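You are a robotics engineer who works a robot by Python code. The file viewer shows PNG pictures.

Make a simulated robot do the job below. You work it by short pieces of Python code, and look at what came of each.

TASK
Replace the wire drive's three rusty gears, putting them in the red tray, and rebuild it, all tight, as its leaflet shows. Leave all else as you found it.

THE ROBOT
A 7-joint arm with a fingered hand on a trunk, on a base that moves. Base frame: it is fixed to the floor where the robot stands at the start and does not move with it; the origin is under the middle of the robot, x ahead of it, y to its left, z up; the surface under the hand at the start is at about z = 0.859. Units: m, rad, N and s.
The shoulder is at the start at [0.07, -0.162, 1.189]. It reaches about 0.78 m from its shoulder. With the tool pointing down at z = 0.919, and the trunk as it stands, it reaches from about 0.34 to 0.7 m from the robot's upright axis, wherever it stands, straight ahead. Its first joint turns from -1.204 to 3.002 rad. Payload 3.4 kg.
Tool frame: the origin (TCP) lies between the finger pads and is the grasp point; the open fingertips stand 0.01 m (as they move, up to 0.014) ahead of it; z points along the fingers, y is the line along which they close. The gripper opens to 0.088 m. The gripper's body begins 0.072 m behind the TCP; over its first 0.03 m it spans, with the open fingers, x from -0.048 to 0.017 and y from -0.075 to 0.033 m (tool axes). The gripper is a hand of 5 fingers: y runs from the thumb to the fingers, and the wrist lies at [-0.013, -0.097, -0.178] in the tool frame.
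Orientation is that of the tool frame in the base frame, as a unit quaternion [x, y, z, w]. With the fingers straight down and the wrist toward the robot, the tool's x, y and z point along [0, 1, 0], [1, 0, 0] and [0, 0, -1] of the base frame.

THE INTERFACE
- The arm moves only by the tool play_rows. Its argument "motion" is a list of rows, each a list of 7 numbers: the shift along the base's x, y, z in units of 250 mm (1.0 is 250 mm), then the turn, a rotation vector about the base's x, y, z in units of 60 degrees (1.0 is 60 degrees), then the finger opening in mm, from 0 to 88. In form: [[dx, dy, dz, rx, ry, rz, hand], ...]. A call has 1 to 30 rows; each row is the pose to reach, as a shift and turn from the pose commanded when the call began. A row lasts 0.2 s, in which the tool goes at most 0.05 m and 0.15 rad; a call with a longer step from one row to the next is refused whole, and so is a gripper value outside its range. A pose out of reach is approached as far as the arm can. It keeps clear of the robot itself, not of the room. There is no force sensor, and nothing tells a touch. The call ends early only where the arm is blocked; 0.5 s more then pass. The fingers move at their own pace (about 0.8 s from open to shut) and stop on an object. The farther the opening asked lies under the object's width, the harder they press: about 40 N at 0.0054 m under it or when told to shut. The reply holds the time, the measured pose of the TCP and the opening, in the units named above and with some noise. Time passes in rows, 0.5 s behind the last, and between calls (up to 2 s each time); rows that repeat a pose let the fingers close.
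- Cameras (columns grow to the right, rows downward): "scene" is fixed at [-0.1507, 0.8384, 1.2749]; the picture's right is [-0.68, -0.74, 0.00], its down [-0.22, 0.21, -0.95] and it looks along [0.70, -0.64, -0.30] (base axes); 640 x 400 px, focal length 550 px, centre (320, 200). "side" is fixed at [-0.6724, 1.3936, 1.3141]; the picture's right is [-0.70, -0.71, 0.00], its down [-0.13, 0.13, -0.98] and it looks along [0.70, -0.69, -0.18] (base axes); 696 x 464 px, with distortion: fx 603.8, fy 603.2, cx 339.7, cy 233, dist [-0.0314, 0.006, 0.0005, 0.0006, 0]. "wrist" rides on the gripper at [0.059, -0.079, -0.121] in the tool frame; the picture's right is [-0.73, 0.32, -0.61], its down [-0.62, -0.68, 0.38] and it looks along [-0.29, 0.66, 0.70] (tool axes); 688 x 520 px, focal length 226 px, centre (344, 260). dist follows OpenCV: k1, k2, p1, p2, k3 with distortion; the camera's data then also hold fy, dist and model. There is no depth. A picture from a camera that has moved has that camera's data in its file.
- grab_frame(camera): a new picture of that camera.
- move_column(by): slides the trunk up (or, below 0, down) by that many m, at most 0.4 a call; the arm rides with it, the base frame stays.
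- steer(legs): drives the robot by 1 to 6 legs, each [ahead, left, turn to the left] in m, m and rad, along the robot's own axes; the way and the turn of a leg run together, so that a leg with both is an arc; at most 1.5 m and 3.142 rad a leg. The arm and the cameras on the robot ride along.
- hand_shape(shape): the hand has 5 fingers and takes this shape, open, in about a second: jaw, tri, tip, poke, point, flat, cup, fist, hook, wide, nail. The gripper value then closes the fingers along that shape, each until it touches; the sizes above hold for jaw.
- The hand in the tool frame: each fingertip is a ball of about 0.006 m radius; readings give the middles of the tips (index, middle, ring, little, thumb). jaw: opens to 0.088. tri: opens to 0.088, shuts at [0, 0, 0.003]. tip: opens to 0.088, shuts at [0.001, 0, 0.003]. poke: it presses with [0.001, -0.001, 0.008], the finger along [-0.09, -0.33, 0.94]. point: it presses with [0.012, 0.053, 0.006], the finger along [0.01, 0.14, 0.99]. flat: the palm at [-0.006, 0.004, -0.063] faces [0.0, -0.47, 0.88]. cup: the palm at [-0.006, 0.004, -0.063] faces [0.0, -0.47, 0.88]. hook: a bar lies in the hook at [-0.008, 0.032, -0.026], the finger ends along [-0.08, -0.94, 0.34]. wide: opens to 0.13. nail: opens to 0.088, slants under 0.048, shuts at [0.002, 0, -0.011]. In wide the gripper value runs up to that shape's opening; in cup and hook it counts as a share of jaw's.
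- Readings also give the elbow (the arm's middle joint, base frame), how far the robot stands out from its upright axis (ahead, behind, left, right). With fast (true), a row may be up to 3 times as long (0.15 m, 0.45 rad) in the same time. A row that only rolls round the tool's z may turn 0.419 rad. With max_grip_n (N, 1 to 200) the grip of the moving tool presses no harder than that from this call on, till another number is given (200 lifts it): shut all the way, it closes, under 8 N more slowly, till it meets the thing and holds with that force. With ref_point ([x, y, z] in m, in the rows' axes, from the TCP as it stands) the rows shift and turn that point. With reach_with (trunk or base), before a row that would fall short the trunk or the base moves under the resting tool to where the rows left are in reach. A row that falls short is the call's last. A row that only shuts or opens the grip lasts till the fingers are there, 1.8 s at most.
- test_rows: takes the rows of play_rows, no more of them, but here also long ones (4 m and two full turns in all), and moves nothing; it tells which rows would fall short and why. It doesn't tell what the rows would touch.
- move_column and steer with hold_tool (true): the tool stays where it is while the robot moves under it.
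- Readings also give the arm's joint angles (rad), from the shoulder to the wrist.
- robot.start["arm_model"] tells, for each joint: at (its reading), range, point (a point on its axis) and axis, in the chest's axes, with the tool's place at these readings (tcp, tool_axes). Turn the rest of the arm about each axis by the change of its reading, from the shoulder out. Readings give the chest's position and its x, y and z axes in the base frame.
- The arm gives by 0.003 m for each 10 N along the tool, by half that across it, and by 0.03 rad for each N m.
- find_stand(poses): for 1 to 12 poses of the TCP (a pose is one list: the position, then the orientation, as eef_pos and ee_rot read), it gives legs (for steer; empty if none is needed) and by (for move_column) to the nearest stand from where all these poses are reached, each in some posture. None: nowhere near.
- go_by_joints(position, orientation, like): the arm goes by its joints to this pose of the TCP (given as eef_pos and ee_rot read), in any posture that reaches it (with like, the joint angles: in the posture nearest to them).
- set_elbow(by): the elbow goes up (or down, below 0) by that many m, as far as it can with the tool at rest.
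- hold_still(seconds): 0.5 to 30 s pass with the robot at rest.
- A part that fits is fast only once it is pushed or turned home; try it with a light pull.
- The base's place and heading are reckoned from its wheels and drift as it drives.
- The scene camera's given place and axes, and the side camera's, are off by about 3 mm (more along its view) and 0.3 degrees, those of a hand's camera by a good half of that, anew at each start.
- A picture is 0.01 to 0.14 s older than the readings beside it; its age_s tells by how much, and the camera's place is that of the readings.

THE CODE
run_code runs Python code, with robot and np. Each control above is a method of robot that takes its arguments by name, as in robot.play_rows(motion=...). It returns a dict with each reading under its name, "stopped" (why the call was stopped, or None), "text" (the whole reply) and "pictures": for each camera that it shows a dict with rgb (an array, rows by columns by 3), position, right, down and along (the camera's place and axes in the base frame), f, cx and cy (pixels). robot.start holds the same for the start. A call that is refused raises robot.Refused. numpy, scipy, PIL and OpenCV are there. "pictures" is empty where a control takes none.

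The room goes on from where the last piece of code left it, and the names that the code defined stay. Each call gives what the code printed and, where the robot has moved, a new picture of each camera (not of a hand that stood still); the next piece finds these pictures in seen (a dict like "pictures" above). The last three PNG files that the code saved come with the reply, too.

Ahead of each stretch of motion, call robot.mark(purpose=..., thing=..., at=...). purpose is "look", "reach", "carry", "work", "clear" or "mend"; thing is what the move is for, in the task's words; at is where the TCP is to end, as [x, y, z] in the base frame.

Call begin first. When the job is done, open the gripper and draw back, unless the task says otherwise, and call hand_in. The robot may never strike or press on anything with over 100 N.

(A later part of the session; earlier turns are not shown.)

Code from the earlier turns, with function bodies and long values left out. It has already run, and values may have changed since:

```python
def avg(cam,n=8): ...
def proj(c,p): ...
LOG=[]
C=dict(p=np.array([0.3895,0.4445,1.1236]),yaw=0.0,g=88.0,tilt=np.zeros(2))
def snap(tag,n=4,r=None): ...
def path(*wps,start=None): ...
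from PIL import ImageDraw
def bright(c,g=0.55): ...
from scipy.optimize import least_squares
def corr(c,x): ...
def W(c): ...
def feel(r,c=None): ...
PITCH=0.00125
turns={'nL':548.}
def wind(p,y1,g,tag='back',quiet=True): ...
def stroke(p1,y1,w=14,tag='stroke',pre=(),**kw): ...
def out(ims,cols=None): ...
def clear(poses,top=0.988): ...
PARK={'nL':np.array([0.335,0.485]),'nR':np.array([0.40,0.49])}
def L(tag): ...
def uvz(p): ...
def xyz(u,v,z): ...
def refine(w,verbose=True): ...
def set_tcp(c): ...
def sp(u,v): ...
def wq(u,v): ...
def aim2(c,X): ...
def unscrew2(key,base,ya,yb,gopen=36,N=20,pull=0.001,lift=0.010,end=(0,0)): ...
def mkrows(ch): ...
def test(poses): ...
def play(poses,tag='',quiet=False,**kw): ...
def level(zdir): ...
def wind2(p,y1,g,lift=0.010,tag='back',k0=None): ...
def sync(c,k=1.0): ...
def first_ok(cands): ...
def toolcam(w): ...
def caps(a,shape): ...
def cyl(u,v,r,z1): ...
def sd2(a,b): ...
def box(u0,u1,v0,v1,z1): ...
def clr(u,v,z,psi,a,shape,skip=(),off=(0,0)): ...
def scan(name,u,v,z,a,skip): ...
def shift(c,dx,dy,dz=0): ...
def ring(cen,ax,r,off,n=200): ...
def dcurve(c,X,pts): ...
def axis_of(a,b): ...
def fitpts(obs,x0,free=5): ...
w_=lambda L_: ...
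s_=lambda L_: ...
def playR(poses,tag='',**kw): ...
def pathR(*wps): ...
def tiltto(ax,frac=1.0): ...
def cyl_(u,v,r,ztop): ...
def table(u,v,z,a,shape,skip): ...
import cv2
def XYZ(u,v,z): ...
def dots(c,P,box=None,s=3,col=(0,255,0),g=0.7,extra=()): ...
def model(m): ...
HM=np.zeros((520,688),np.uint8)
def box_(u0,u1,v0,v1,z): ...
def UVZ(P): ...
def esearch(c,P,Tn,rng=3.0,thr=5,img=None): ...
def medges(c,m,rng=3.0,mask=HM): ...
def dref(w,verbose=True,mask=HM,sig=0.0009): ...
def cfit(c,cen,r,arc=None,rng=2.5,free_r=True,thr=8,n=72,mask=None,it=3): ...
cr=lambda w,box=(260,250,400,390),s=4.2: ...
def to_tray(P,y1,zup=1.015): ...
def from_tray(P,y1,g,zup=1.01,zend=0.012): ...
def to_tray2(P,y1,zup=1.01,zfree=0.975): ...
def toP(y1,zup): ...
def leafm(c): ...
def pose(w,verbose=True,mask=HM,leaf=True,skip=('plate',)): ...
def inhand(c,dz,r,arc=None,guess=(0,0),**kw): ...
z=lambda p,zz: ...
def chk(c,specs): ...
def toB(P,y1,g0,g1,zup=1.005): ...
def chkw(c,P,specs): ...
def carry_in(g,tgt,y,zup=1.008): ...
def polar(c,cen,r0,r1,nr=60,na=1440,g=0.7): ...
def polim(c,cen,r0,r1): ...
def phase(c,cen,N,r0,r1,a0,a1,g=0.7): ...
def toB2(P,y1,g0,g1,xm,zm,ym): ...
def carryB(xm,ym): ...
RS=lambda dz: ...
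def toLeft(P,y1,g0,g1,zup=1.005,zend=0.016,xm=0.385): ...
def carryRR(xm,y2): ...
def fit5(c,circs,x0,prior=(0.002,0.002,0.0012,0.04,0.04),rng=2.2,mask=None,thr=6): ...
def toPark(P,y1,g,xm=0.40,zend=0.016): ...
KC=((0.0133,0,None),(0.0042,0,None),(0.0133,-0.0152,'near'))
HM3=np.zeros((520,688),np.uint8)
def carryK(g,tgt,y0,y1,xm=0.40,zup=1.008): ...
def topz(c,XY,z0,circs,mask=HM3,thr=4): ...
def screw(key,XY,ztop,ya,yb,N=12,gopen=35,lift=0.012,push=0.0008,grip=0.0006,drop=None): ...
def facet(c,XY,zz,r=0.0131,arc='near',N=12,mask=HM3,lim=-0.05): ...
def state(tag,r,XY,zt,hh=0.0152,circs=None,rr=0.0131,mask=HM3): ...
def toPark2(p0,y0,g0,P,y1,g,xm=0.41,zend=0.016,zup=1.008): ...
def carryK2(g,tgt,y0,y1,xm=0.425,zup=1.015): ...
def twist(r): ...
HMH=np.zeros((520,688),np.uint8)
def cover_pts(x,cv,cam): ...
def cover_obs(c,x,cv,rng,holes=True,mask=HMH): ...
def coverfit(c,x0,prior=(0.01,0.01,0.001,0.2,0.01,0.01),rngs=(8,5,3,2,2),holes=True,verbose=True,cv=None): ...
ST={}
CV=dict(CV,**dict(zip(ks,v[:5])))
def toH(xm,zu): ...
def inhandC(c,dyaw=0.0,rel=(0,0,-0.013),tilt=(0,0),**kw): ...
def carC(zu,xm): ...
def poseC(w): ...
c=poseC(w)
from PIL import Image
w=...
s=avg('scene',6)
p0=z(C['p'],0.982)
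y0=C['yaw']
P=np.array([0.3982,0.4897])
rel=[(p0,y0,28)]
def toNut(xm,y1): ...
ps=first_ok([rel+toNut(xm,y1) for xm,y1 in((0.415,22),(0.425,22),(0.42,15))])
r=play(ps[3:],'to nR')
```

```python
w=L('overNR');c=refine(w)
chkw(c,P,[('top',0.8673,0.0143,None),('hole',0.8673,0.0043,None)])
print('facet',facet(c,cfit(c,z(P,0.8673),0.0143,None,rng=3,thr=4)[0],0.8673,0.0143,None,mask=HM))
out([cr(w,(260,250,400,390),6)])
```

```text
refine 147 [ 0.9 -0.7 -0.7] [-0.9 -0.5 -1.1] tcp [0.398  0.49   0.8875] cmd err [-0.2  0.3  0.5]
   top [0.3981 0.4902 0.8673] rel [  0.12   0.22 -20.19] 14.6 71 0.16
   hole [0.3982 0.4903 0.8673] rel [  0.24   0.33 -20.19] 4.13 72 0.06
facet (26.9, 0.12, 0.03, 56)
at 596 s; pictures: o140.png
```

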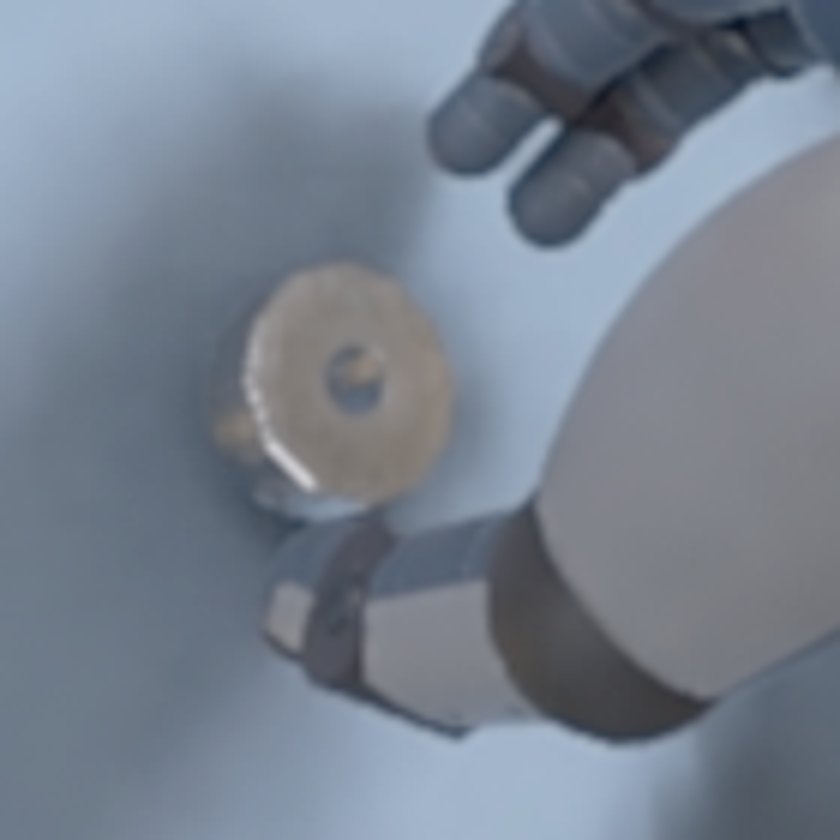

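```python
g=np.array([0.3982,0.4899,0.8642]);y=C['yaw']
robot.mark(purpose='reach',thing='right thumb nut',at=[float(x) for x in g])
r=play([(g+[0,0,0.010],y,42),(g+[0,0,0.002],y,40),(g,y,38),(g,y,0)],'grip nR',max_grip_n=8);feel(r)
w=snap('gripNR',n=10,r=r);c=refine(w)
NC=((0.0145,0,None),(0.0042,0,None))
x,Pp,U=fit5(c,NC,[0,0,0.003,0,0],mask=HM3,thr=4)
out([cr(w,(260,250,400,390),6)])
```

```text
grip nR t=598.5 pos=[0.3987 0.4912 0.8652] err(mm)=[0.5 1.3 1. ] yaw=21.6/22.0 tilt=[0.22 0.13] w=22.1 stop=None
    tips [[7.7, 15.3, 2.8], [-8.3, 15.5, 3.1], [0.0, -19.8, 1.9]] q [1.562, 0.038, -2.152, 1.962, 0.614, -1.182, 1.937] trunk 0.257
   felt centre tool(mm) [-0.51 -1.29] dia 25.0 world [0.3977 0.4902 0.8626]
   refine 152 [ 0.2 -0.4  0.3] [-0.   0.1 -0.1] tcp [0.3985 0.4905 0.8651] cmd err [0.3 0.6 0.9]
   fit5 [ 0.74 -1.76 -0.55] lean deg [-1.7  2.7] 88 0.14
at 599 s; pictures: scene, wrist, side, o141.png
```

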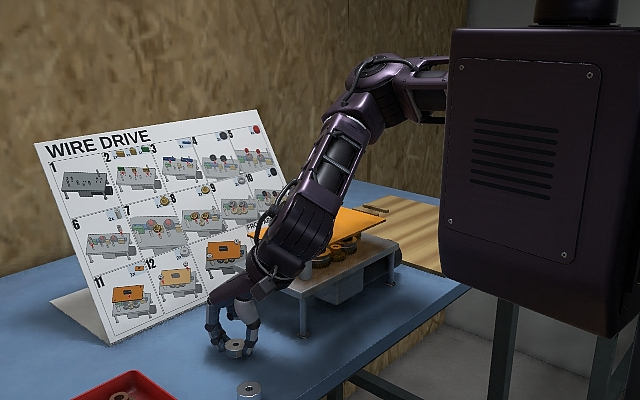

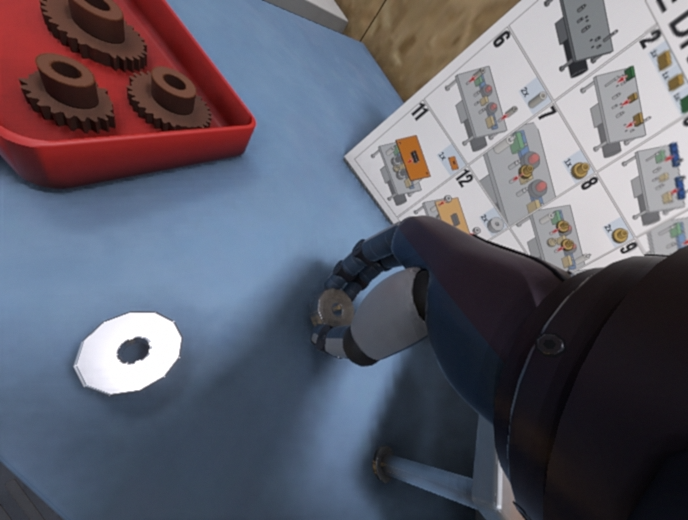

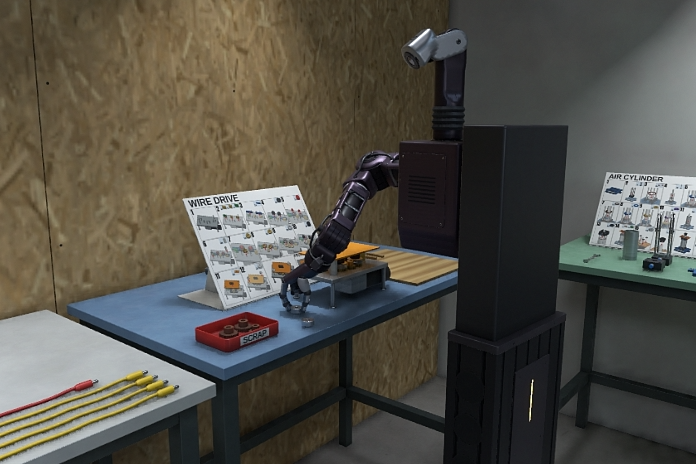

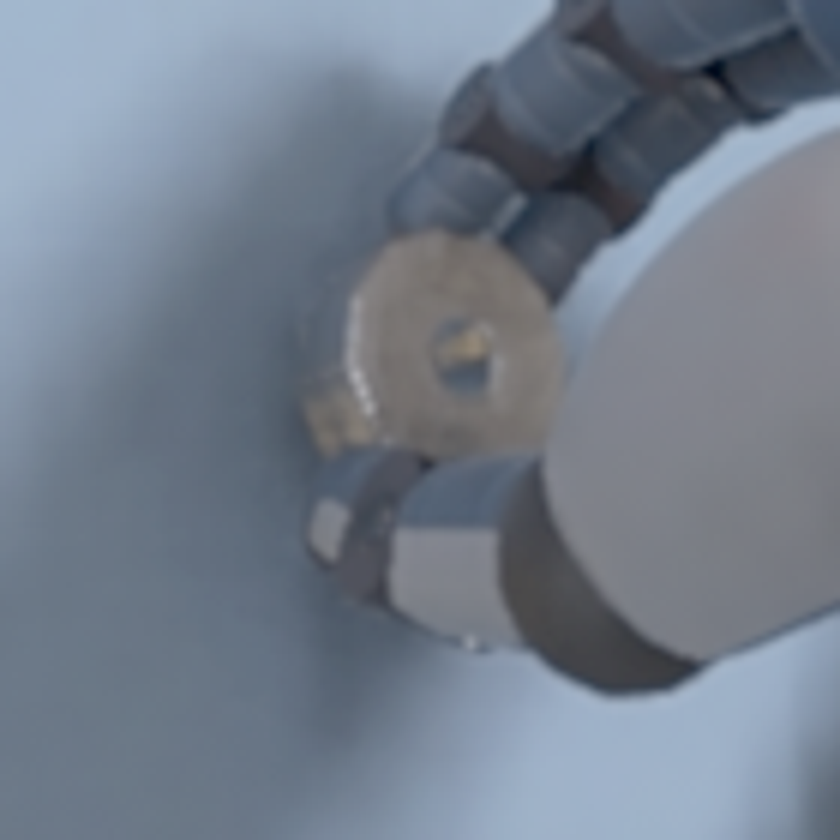

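```python
HMN=HM3.copy()
pl=np.array([(300,455),(430,440),(535,440),(535,400),(560,330),(640,220),(840,120),(840,840),(300,840)])/6+[260,250]
cv2.fillPoly(HMN,[pl.round().astype(np.int32)],1)
for nm,rr_ in(('top',0.0145),('hole',0.0042)):
    p,rr,E,res=cfit(c,z(P,0.8673),rr_,None,rng=2.5,thr=4,mask=HMN);print(nm,np.round((p-c['tcp'])*1000,2),round(rr*1000,2),len(E),round(res,2))
x,Pp,U=fit5(c,((0.0146,0,None),(0.00415,0,None)),[-0.0004,-0.0002,0.0022,0,0],mask=HMN,thr=4)
im=cr(w,(290,270,380,360),10);d=ImageDraw.Draw(im)
for u in U: d.ellipse([(u[0]+.5-290)*10-2,(u[1]+.5-270)*10-2,(u[0]+.5-290)*10+2,(u[1]+.5-270)*10+2],fill=(255,0,0))
for u in proj(c,Pp): d.ellipse([(u[0]+.5-290)*10-1,(u[1]+.5-270)*10-1,(u[0]+.5-290)*10+1,(u[1]+.5-270)*10+1],fill=(0,255,0))
out([im])
```

```text
top [-1.91 -1.29  2.21] 14.36 22 0.18
hole [-1.4  -1.13  2.21] 4.1 65 0.1
   fit5 [ 1.   -1.88 -1.  ] lean deg [-0.5  3.4] 89 0.15
at 599 s; pictures: o142.png
```

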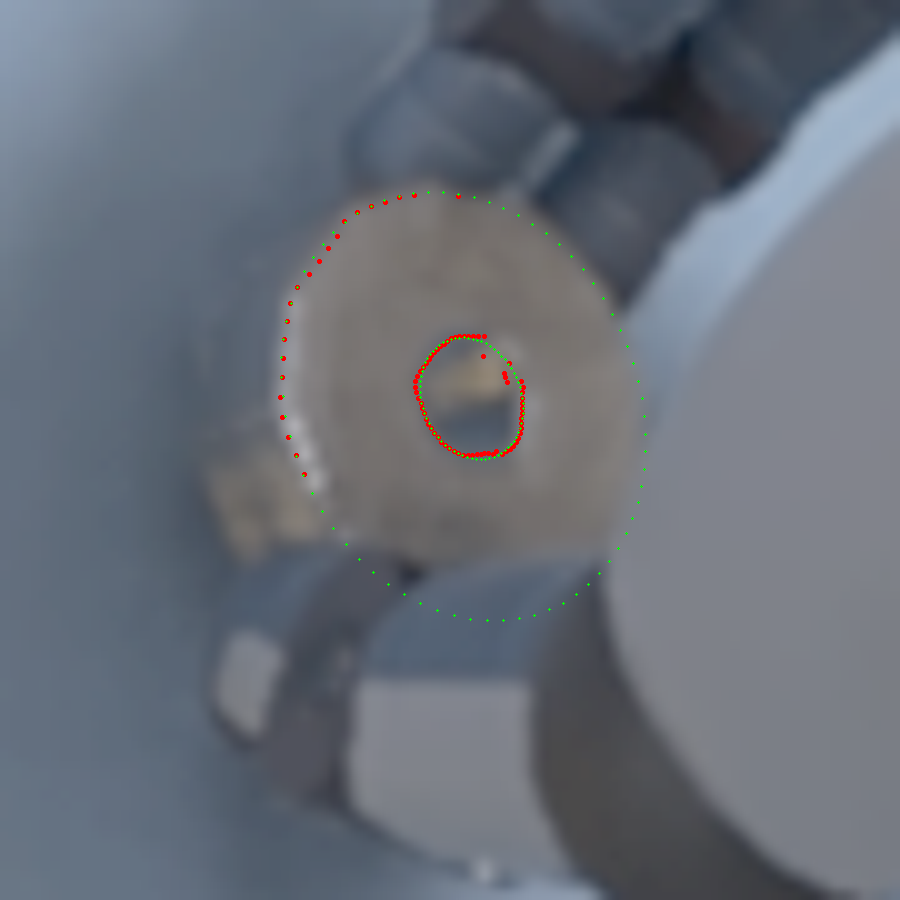

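```python
print(CV)
cs=refine(L('seatC'))
xC,Pc,Uc,Hc=coverfit(cs,[0.4498,0.2905,0.9695,np.radians(6.6),0,0])
ims=[]
for t in('turnR','liftR'):
    ims.append(Image.fromarray(bright(L(t),0.7)['rgb']))
ims.append(Image.fromarray(bright(L('turnL5'),0.7)['rgb']));ims.append(Image.fromarray(bright(L('turnL1'),0.7)['rgb']))
out(ims,2)
```

```text
{'a': np.float64(0.09842408136257752), 'b': np.float64(0.060126912126052694), 'hu': np.float64(0.0800819395982178), 'hv': np.float64(0.045553667908441065), 'hr': np.float64(0.004303605393190674), 'th': 0.003}
   refine 415 [1.3 1.3 1. ] [ 0.5  0.2 -0. ] tcp [0.4497 0.2907 0.9818] cmd err [-0.   0.5  2. ]
   cover [0.4497 0.2904 0.9695] yaw 5.49 tilt [-0.05 -0.14] holes [[0.3966, 0.3658, 0.9693], [0.5027, 0.2151, 0.9697]] {np.str_('back'): (21, 0.19), np.str_('front'): (50, -0.02), np.str_('hL'): (26, -0.29), np.str_('left'): (30, -0.02), np.str_('right'): (19, 0.01)}
at 599 s; pictures: o143.png
```

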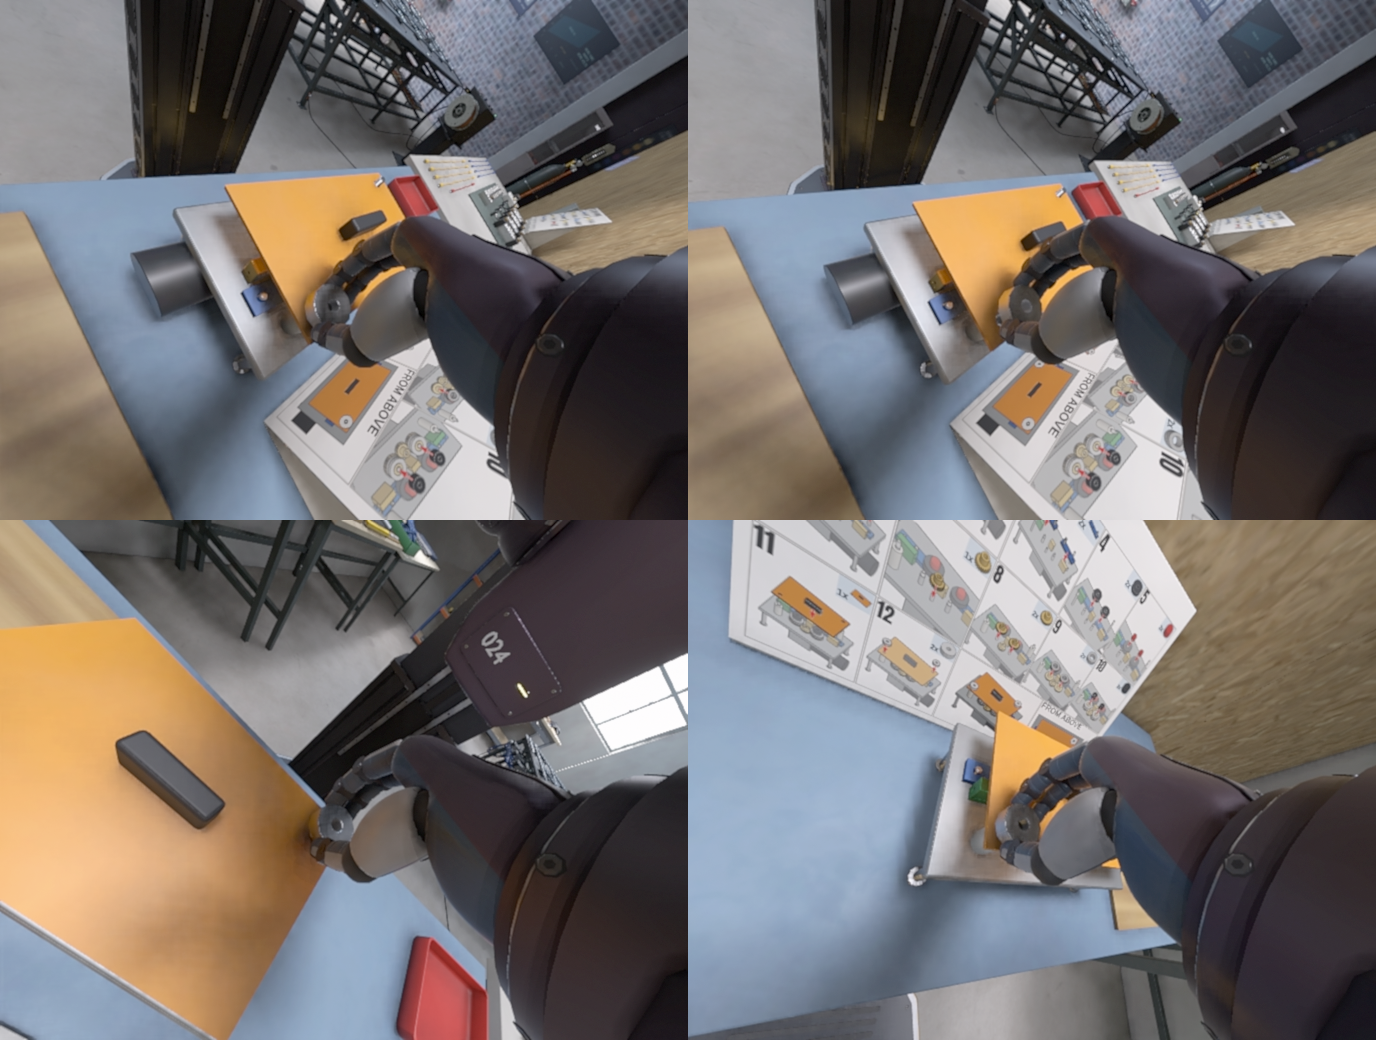

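```python
xC=np.array([0.4497,0.2905,0.9695,np.radians(5.45),0,0])
def poseK(w,verbose=True,mask=None,leaf=True):
    mask=HMH if mask is None else mask
    c0=W(w);e=np.zeros(6);X,UL=leafm(c0) if leaf else (np.zeros((0,3)),np.zeros((0,2)))
    wt=np.linalg.norm(X-c0['position'],axis=1)[:,None]/c0['f']/0.0003/np.sqrt(max(1,len(X)/30))
    for rng in(5,3,2,2):
        i,U,n=cover_obs(corr(c0,e),xC,CV,rng,False,mask);Pm=cover_pts(xC,CV,c0['position'])[0][i]
        e=least_squares(lambda e:np.r_[((proj(corr(c0,e),Pm)-U)*n).sum(1)/0.4/np.sqrt(max(1,len(i)/30)),((proj(corr(c0,e),X)-UL)*wt).ravel(),e/([0.001]*3+[0.001]*3)],e,x_scale=0.001,loss='soft_l1',f_scale=0.7).x
    c=set_tcp(corr(c0,e));res=((proj(c,Pm)-U)*n).sum(1)
    if verbose: print('   poseK',len(X),len(i),round(float(np.median(abs(res))),2),np.round(e*1000,1),'tcp',np.round(c['tcp'],4),'cmd err',np.round((c['tcp']-w['cmd'][0])*1000,1))
    return c
HMN=np.zeros_like(HM3)
pl=np.array([(300,455),(430,440),(535,440),(535,400),(560,330),(640,220),(840,120),(840,840),(300,840)])/6+[260,250]
cv2.fillPoly(HMN,[pl.round().astype(np.int32)],1)
NC=((0.0146,0,None),(0.00415,0,None))
for w in LOG[:20]:
    if w['tag'] in('A','B','gripL','turnL1','turnL2','backL','turnL3','turnL4','turnL5','turnL','aboveR','turnR','turnR7','liftR'):
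        print(w['tag'],w['cmd'][1]);k='R' if 'R' in w['tag'] else 'L'
        try:
            c=poseK(w);z0=0.9865 if w['tag'] in('A','B','gripL','turnL1','aboveR','turnR') else c['tcp'][2]+0.003
            zz,_,U=topz(c,ST[k],z0,NC,mask=HMN);zz,_,U=topz(c,ST[k],zz,NC,mask=HMN);print('    top',round(zz,4),len(U))
        except Exception as e: print(e)
```

```text
A -40.0
   poseK 552 68 0.27 [-0.9  0.2 -1.7  0.2  0.5 -0.7] tcp [0.3959 0.3854 1.0754] cmd err [-0.1  0.4  0.4]
    top 0.9851 134
B -85.0
   poseK 159 112 0.24 [-0.9  0.3 -0.2 -0.5  1.2  1. ] tcp [0.395  0.3708 1.0248] cmd err [-1.   0.8 -0.2]
    top 0.9847 135
gripL -78.0
   poseK 139 98 0.22 [ 0.7 -0.6  0.4 -0.3  0.   1.9] tcp [0.3962 0.3667 0.9831] cmd err [-0.5  0.2 -0.4]
    top 0.9852 113
turnL1 -18.0
   poseK 482 40 0.28 [-0.4  0.8  0.   0.2  1.9  3.6] tcp [0.3956 0.3646 0.9836] cmd err [-1.1 -1.9  0.1]
    top 0.9856 92
turnL2 205.0
   poseK 0 93 0.42 [  0.7   0.1   1.9   0.2 -12.    2.4] tcp [0.3929 0.3682 0.9833] cmd err [-3.8  1.7 -1.2]
    top 0.9852 121
backL -70.0
   poseK 180 91 0.26 [-1.4 -0.7 -0.9  1.7  1.6  2.3] tcp [0.3969 0.3678 0.9847] cmd err [0.2 1.3 0.2]
    top 0.9866 98
turnL3 195.0
   poseK 0 92 0.22 [-0.1 -0.6 -1.4 -2.6  1.3  6.1] tcp [0.3985 0.364  0.9869] cmd err [ 0.3 -0.  -1.6]
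    top 0.9871 109
turnL4 195.0
   poseK 0 127 0.25 [-0.4  0.1  0.3 -4.9  0.   2.6] tcp [0.3962 0.3659 0.9863] cmd err [-0.5 -0.6 -3. ]
    top 0.9877 116
turnL5 195.0
   poseK 0 92 0.2 [ 0.5 -1.  -1.1 -2.5  1.6  3.4] tcp [0.3982 0.367  0.9876] cmd err [ 1.5  0.5 -2.3]
    top 0.9888 113
turnL 195.0
   poseK 0 91 0.22 [ 0.1  0.1 -0.  -5.6  2.5  2.4] tcp [0.3975 0.3661 0.9885] cmd err [ 0.8 -0.4 -2.3]
    top 0.9899 109
turnL 195.0
   poseK 0 92 0.2 [-0.7 -0.4  0.4 -4.   2.3  3.7] tcp [0.3965 0.3679 0.9908] cmd err [-0.2  1.4 -0.9]
    top 0.9925 105
aboveR -80.0
   poseK 84 59 0.19 [-0.9  0.5  0.5 -1.7  1.8  0.1] tcp [0.5001 0.2175 1.019 ] cmd err [-1.9  1.  -0. ]
    top 0.9854 132
turnR 124.0
   poseK 16 85 0.34 [-0.5  0.   0.5 -0.8  0.3 -4.5] tcp [0.5041 0.2185 0.9833] cmd err [ 1.7  2.2 -1.5]
    top 0.9862 115
turnR7 124.0
   poseK 16 84 0.29 [-0.8 -0.   0.3 -2.   0.1 -5.8] tcp [0.5021 0.2159 0.9905] cmd err [-0.3 -0.4 -1.7]
    top 0.9947 111
liftR 124.0
   poseK 30 88 0.3 [-1.3 -0.5  0.5 -0.2  0.4 -6.6] tcp [0.5001 0.2167 0.9972] cmd err [-2.3  0.4 -1. ]
    top 1.0032 110
at 599 s; pictures: none, as the robot has not moved
```

```python
g=C['p'].copy();y0=C['yaw'];tgt=np.array([0.5014,0.2162,0.9982]);y1=122
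def carryN(xm,f1,f2):
    return path((g+[0,0,0.006],y0,0),(g+[0,0,0.022],y0,0),(z(g+[0.002,-0.002,0],0.925),y0+3,0),([0.408,0.465,0.985],y0+(y1-y0)*0.12,0),([xm,0.40,1.02],y0+(y1-y0)*f1,0),([xm*0.4+0.3,0.30,1.024],y0+(y1-y0)*f2,0),(z(tgt+[-0.004,0.022,0],1.02),y1-4,0),(z(tgt+[0,0.002,0],tgt[2]+0.013),y1,0),(tgt+[0,0,0.005],y1,0),(tgt+[0,0,0.0015],y1,0),(tgt,y1,0))
ps=first_ok([carryN(*a) for a in((0.43,0.35,0.7),(0.44,0.3,0.65),(0.43,0.2,0.5),(0.45,0.4,0.8))]);print(clear(ps[6:],0.991))
robot.mark(purpose='carry',thing='right thumb nut',at=[float(x) for x in tgt])
r=play(ps,'nR over stud')
w=snap('overSR',n=12,r=r);c=poseK(w)
x,Pp,U=fit5(c,NC,[0.0012,-0.001,0.0017,0,0],prior=(0.002,0.002,0.0005,0.03,0.03),mask=HMN,thr=4);print('nut-stud',np.round((c['tcp']+x[:3]-ST['R'])*1000,2))
out([dots(c,Pp,(280,260,390,370),8,extra=[(U,(255,0,0))])])
```

```text
path 0 21 {'drive': 0.033, 'tray': 0.223, 'leaf': 0.115}
{'drive': 0.024, 'tray': 0.223, 'leaf': 0.115}
nR over stud t=603.3 pos=[0.5011 0.2167 0.9987] err(mm)=[-0.3  0.5  0.5] yaw=121.5/122.0 tilt=[0.19 0.17] w=20.7 stop=None
    tips [[6.9, 15.2, 4.0], [-8.3, 15.5, 3.1], [1.5, -18.8, 2.3]] q [1.791, 0.661, -2.075, 1.236, 2.52, -1.388, -1.789] trunk 0.257
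   poseK 29 89 0.22 [-1.3  0.1 -0.6 -0.3  0.7 -5.2] tcp [0.5002 0.2169 0.9982] cmd err [-1.2  0.7  0. ]
   fit5 [ 1.8  -0.7   1.82] lean deg [-2.   1.7] 112 0.71
nut-stud [-0.58  0.93 19.44]
at 603 s; pictures: scene, wrist, side, o144.png
```

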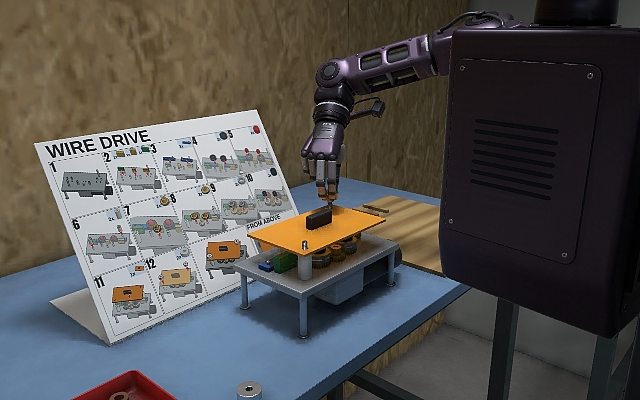

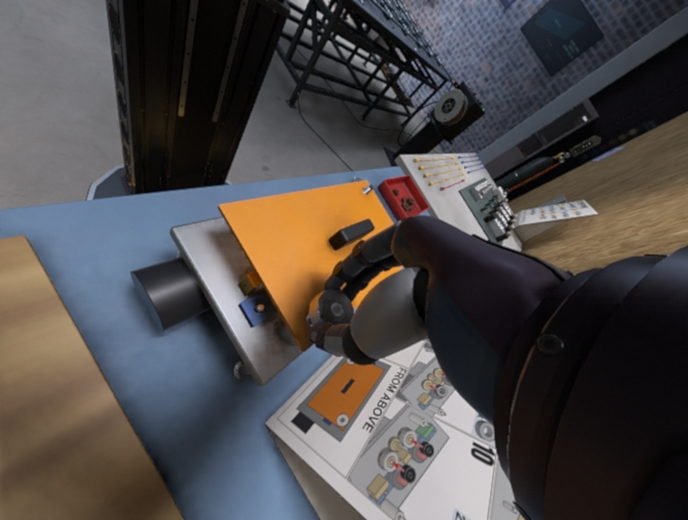

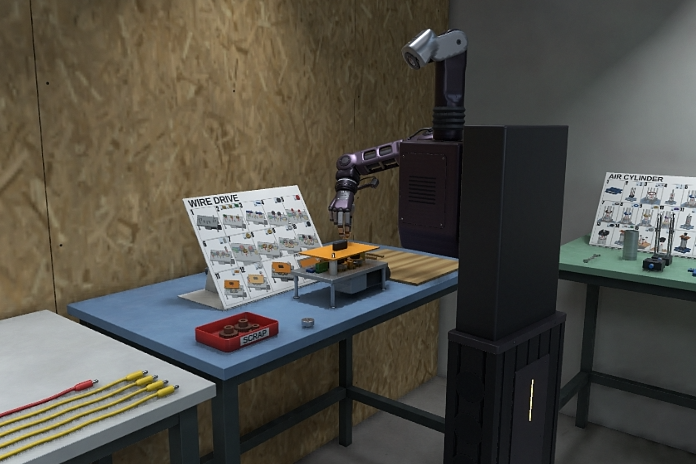

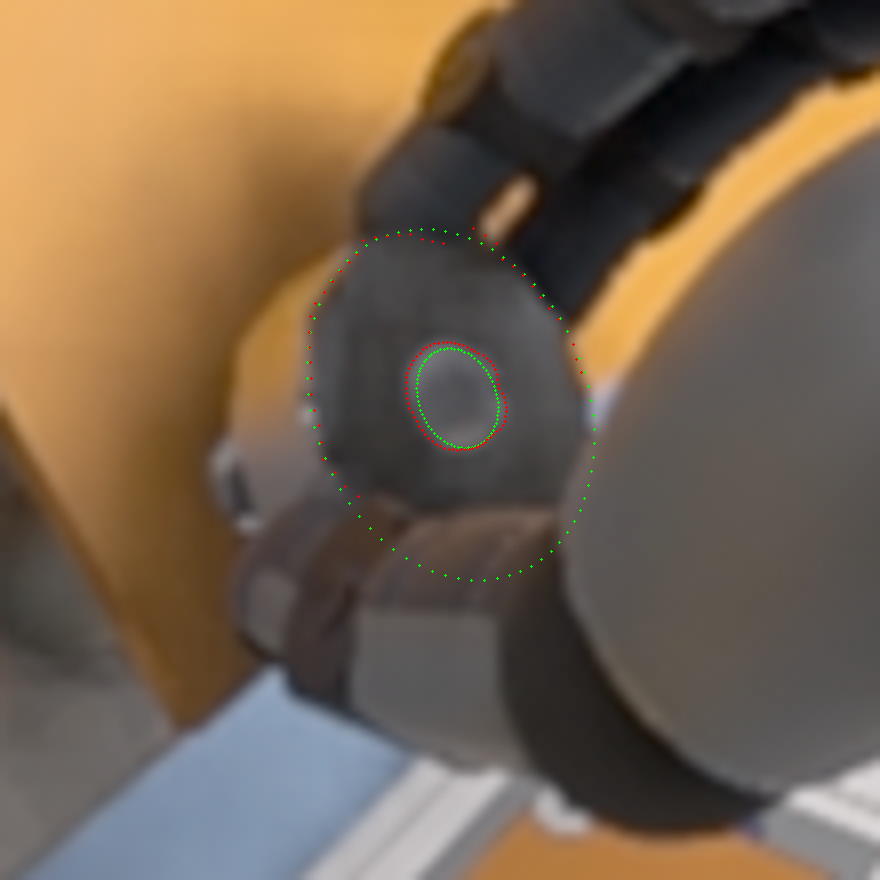

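```python
w=snap('overSR2',n=16);c=poseK(w)
for circs in(((0.0146,0,None),(0.0048,0,None)),((0.0146,0,None),(0.0048,0,None),(0.0148,-0.0115,'near'))):
    x,Pp,U=fit5(c,circs,[0.0012,-0.001,0.0017,0,0],prior=(0.002,0.002,0.0005,0.03,0.03),mask=HMN,thr=4);print('top-stud',np.round((c['tcp']+x[:3]-ST['R'])*1000,2),'bottom',np.round((c['tcp'][:2]+x[:2]-0.016*x[3:]-ST['R'][:2])*1000,2))
t=np.arange(36)/36*2*np.pi;O=np.c_[np.cos(t),np.sin(t),0*t]
out([dots(c,Pp,(280,260,390,370),8,extra=[(U,(255,0,0)),(z(ST['R'],0.9695)+0.004*O,(0,255,255))]),cr(w,(280,260,390,370),8)])
```

```text
poseK 29 89 0.2 [-1.2  0.1 -0.6 -0.2  0.6 -5.2] tcp [0.5002 0.2169 0.9982] cmd err [-1.2  0.7  0. ]
   fit5 [ 1.83  0.91 -0.27] lean deg [-4.9  1.7] 112 0.3
top-stud [-0.54  2.55 17.35] bottom [0.82 2.07]
   fit5 [1.75 0.52 0.17] lean deg [-1.4  1.6] 134 0.29
top-stud [-0.62  2.16 17.8 ] bottom [-0.23  1.71]
at 603 s; pictures: o145.png
```

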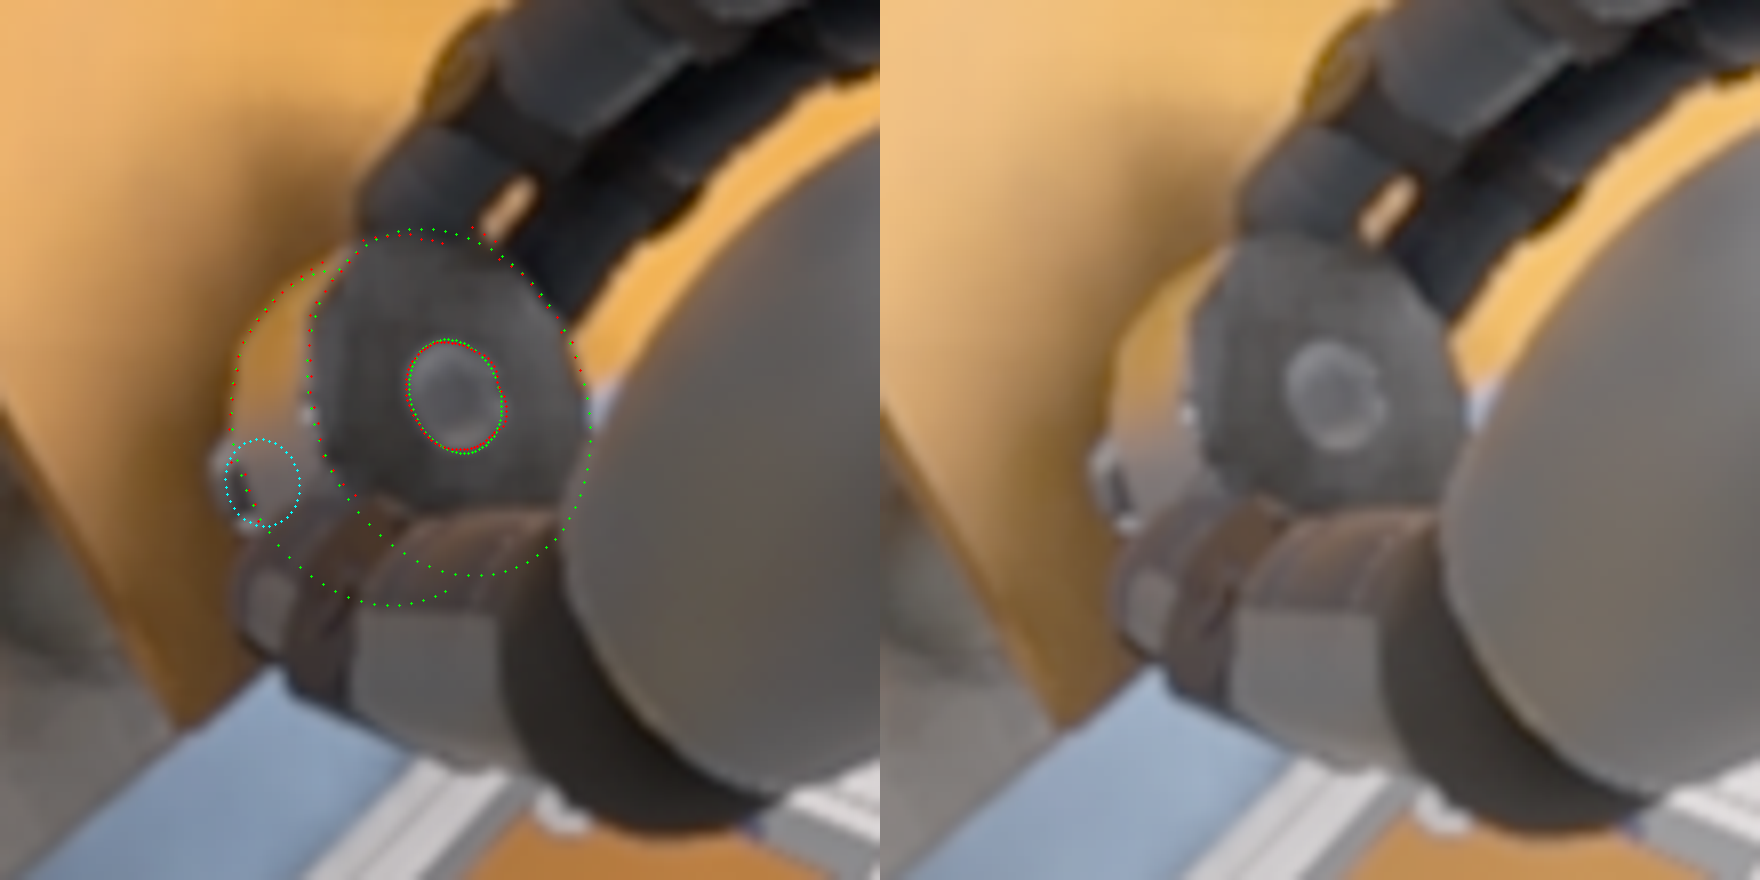

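```python
q=np.array([0.5018,0.2155,0.9892]);y=C['yaw']
robot.mark(purpose='work',thing='right thumb nut',at=[float(x) for x in q])
ps=[(z(q,0.9965),y,0),(z(q,0.9945),y-3,0),(z(q,0.9925),y-8,0),(z(q,0.9906),y-14,0),(q,y-20,0)]
print(test(ps));r=play(ps,'nR on');feel(r);turns['nR_in']=0
def nstate(tag,r,k,z0):
    w=snap(tag,n=12,r=r);c=poseK(w);zz,Pp,U=topz(c,ST[k],z0,NC2,mask=HMN);zz,Pp,U=topz(c,ST[k],zz,NC2,mask=HMN)
    try: f=facet(c,ST[k],zz,0.0146,None,mask=HMN)
    except Exception: f=None
    yy=np.degrees(np.arctan2(c['Rt'][1,1],c['Rt'][0,1]))
    print(f"   {tag}: top {zz:.4f} rel tcp {(zz-c['tcp'][2])*1000:.1f} facet {f} yaw err {(yy-C['yaw']+180)%360-180:.2f} twist {twist(r)}")
    return w,c,zz,Pp,U
NC2=((0.0146,0,None),(0.0045,0,None))
w,c,zz,Pp,U=nstate('nR0',r,'R',0.9915)
out([dots(c,Pp,(280,260,390,370),8,extra=[(U,(255,0,0))])])
```

```text
None
nR on t=604.7 pos=[0.5008 0.2163 0.9906] err(mm)=[-1.   0.8  1.4] yaw=101.8/102.0 tilt=[0. 0.] w=20.7 stop=None
    tips [[7.5, 13.1, 3.3], [-8.3, 15.5, 3.1], [-0.1, -19.3, 1.9]] q [1.808, 0.775, -2.089, 1.4, 2.489, -1.127, -1.496] trunk 0.257
   felt centre tool(mm) [-2.81 -1.57] dia 23.9 world [0.5039 0.2153 0.9878]
   poseK 0 102 0.19 [ 0.3  1.  -1.2 -0.7  0.3  0.3] tcp [0.5012 0.2147 0.9904] cmd err [-0.6 -0.8  1.2]
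   nR0: top 0.9901 rel tcp -0.4 facet (11.4, 0.02, 0.21, 132) yaw err -0.10 twist -0.3
at 605 s; pictures: scene, wrist, side, o146.png
```

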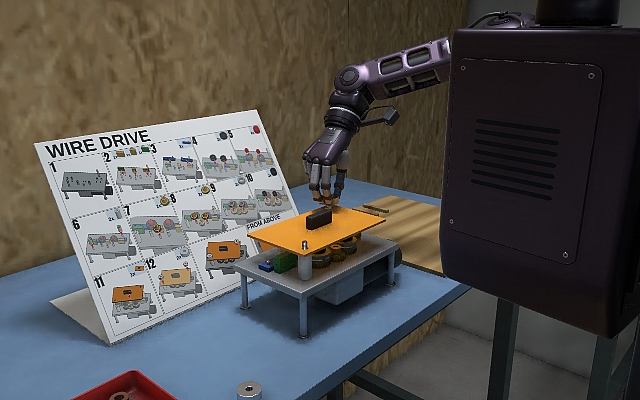

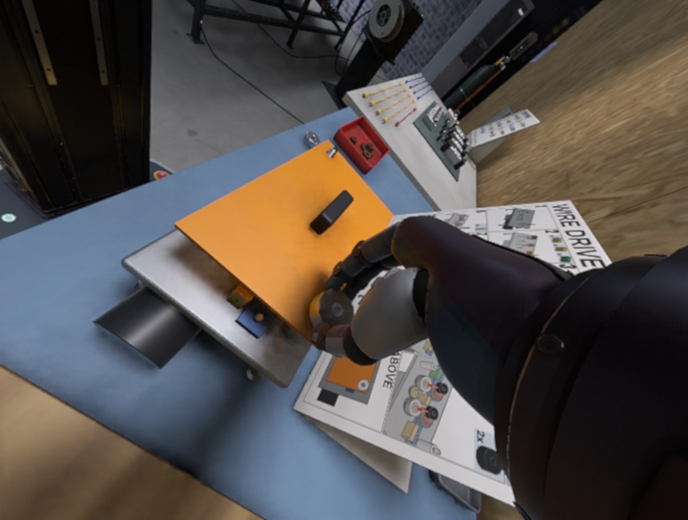

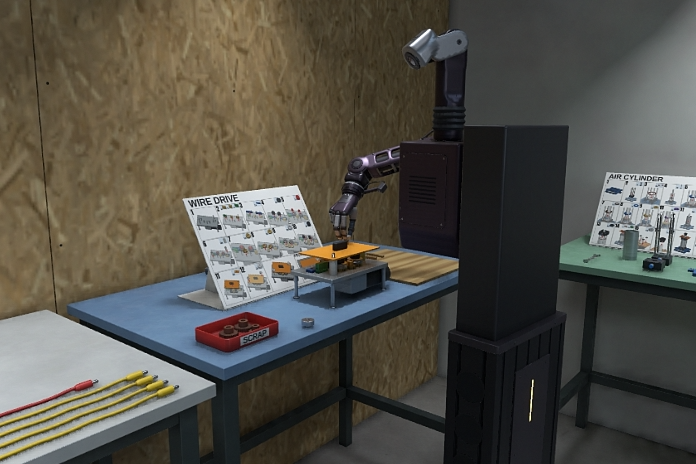

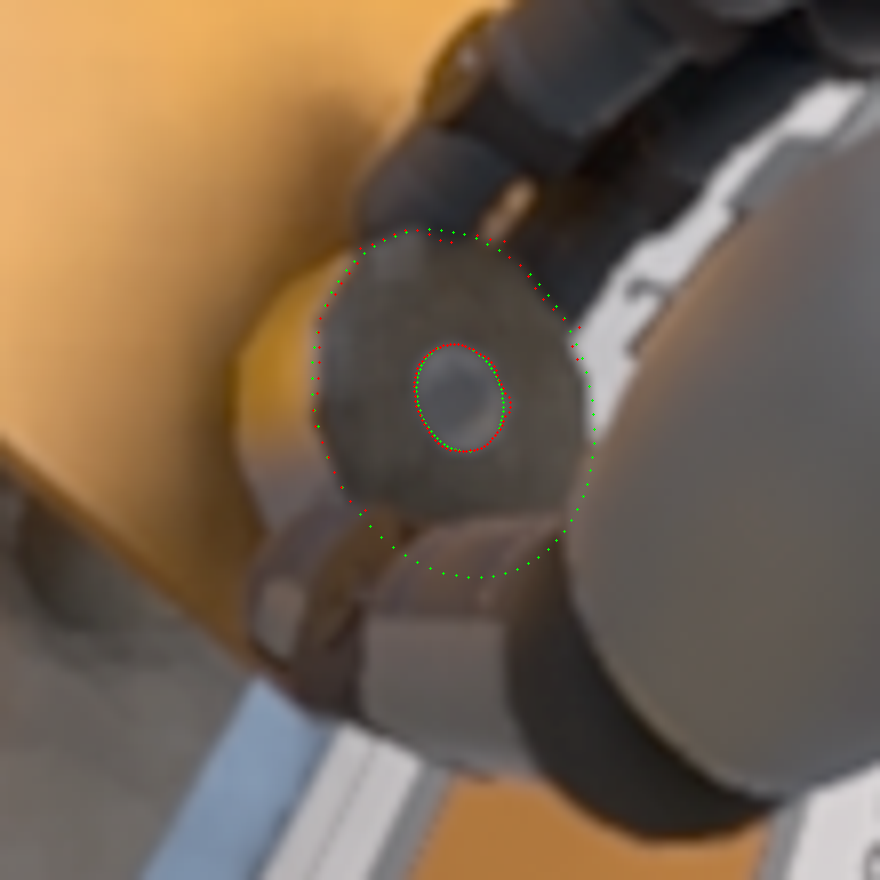

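```python
XR=np.array([0.5026,0.2153])
q=z(XR,0.9884)
robot.mark(purpose='work',thing='right thumb nut',at=[float(x) for x in q])
r=stroke(q,-88,tag='nR first',max_grip_n=10);turns['nR_in']+=190;feel(r)
w,c,zz,Pp,U=nstate('nR1',r,'R',0.990)
out([dots(c,Pp,(280,260,390,370),8,extra=[(U,(255,0,0))])])
```

```text
nR first t=608.1 pos=[0.503  0.2163 0.9896] err(mm)=[0.4 1.  1.2] yaw=-88.6/-88.0 tilt=[-0.23 -0.12] w=21.0 stop=None
    tips [[8.1, 16.0, 3.2], [-8.3, 15.5, 3.1], [0.8, -17.9, 1.4]] q [2.119, 0.211, -2.546, 1.66, 1.824, -1.349, 2.646] trunk 0.257
   felt centre tool(mm) [ 0.38 -0.07] dia 23.7 world [0.5034 0.2164 0.987 ]
   poseK 46 34 0.2 [ 0.1 -0.5  0.9 -1.9  1.3 -0.1] tcp [0.5038 0.2149 0.9891] cmd err [ 1.2 -0.4  0.7]
   nR1: top 0.9887 rel tcp -0.4 facet (13.5, 0.16, 0.13, 139) yaw err -0.63 twist -0.9
at 608 s; pictures: scene, wrist, side, o147.png
```

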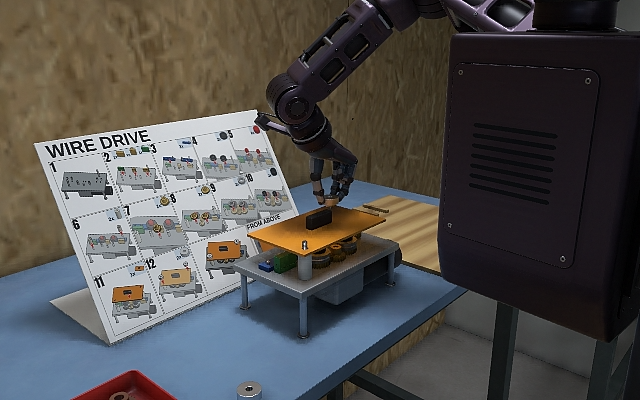

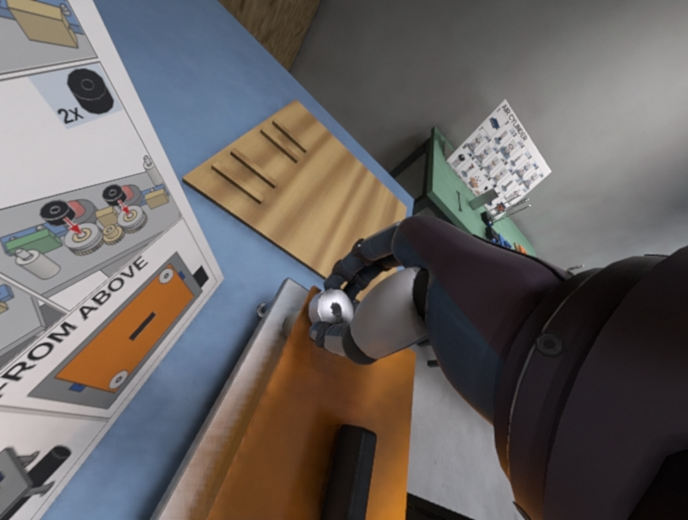

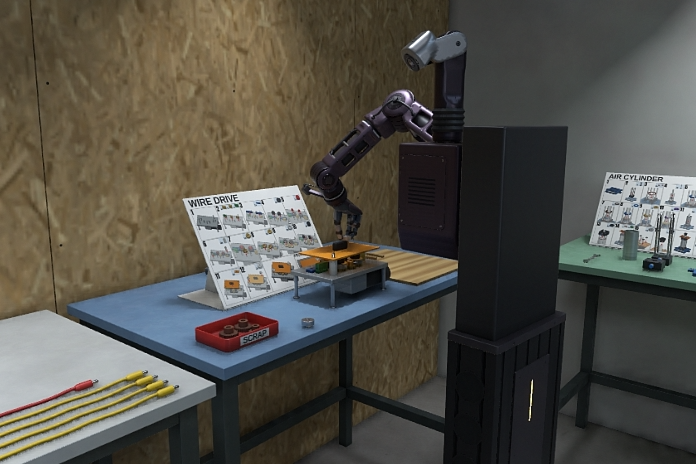

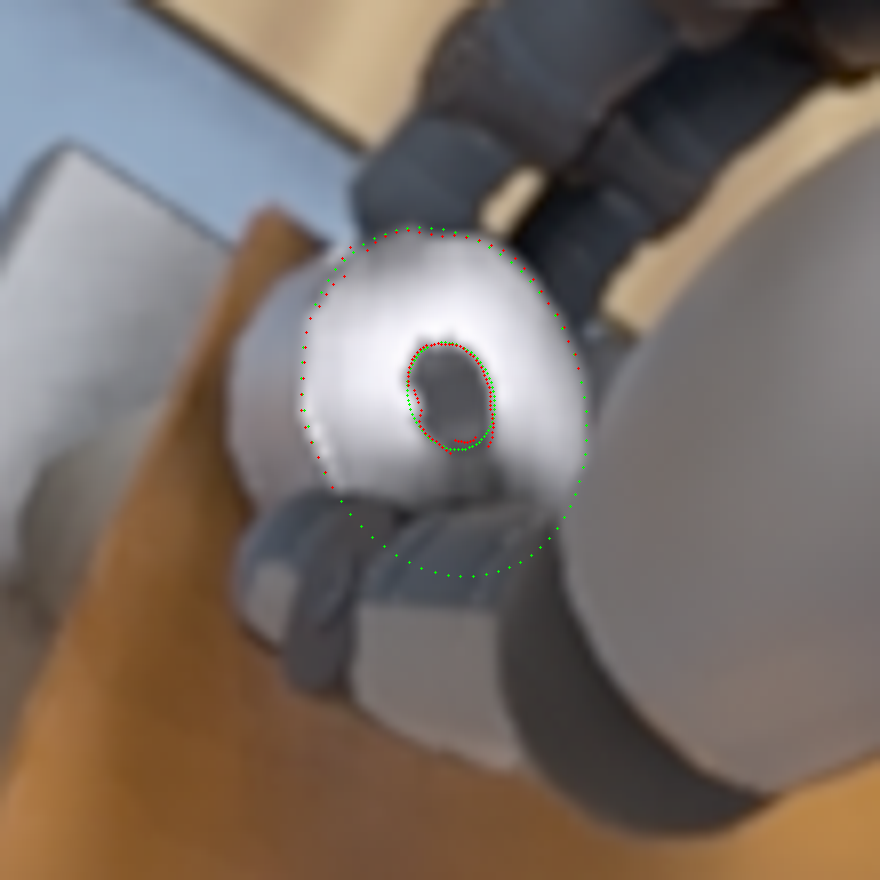

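```python
def nscrew(key,XY,zg,ya,yb,N=12,gopen=42,push=0.0006,drop=None):
    p=z(XY,zg);wind(p,ya,gopen)
    dz=PITCH*(ya-yb)/360 if drop is None else drop
    r=stroke(p-[0,0,dz+push],yb,pre=[(p,ya,0)],max_grip_n=N,tag=f'{key} +{ya-yb}');turns[key]=turns.get(key,0)+ya-yb;feel(r);return r
print(PITCH)
robot.mark(purpose='work',thing='right thumb nut',at=[0.5026,0.2153,0.9865])
r=nscrew('nR_in',XR,0.9878,122,-88)
w,c,zz,Pp,U=nstate('nR2',r,'R',0.988)
out([dots(c,Pp,(280,260,390,370),8,extra=[(U,(255,0,0))])])
```

```text
0.00125
nR_in +210 t=617.0 pos=[0.5012 0.2164 0.9871] err(mm)=[-1.4  1.1  0.6] yaw=-88.4/-88.0 tilt=[-0.23 -0.12] w=20.8 stop=None
    tips [[7.1, 16.6, 2.7], [-7.1, 16.4, 3.2], [1.1, -16.7, 3.2]] q [2.103, 0.225, -2.527, 1.667, 1.803, -1.361, 2.656] trunk 0.257
   felt centre tool(mm) [0.22 0.65] dia 22.7 world [0.5015 0.2158 0.9841]
   poseK 46 36 0.22 [-0.2 -1.2  0.8 -4.6  1.9 -0.9] tcp [0.5009 0.2158 0.9869] cmd err [-1.7  0.5  0.5]
   nR2: top 0.9881 rel tcp 1.2 facet (15.4, 0.18, 0.2, 163) yaw err -0.43 twist -1.1
at 617 s; pictures: scene, wrist, side, o148.png
```

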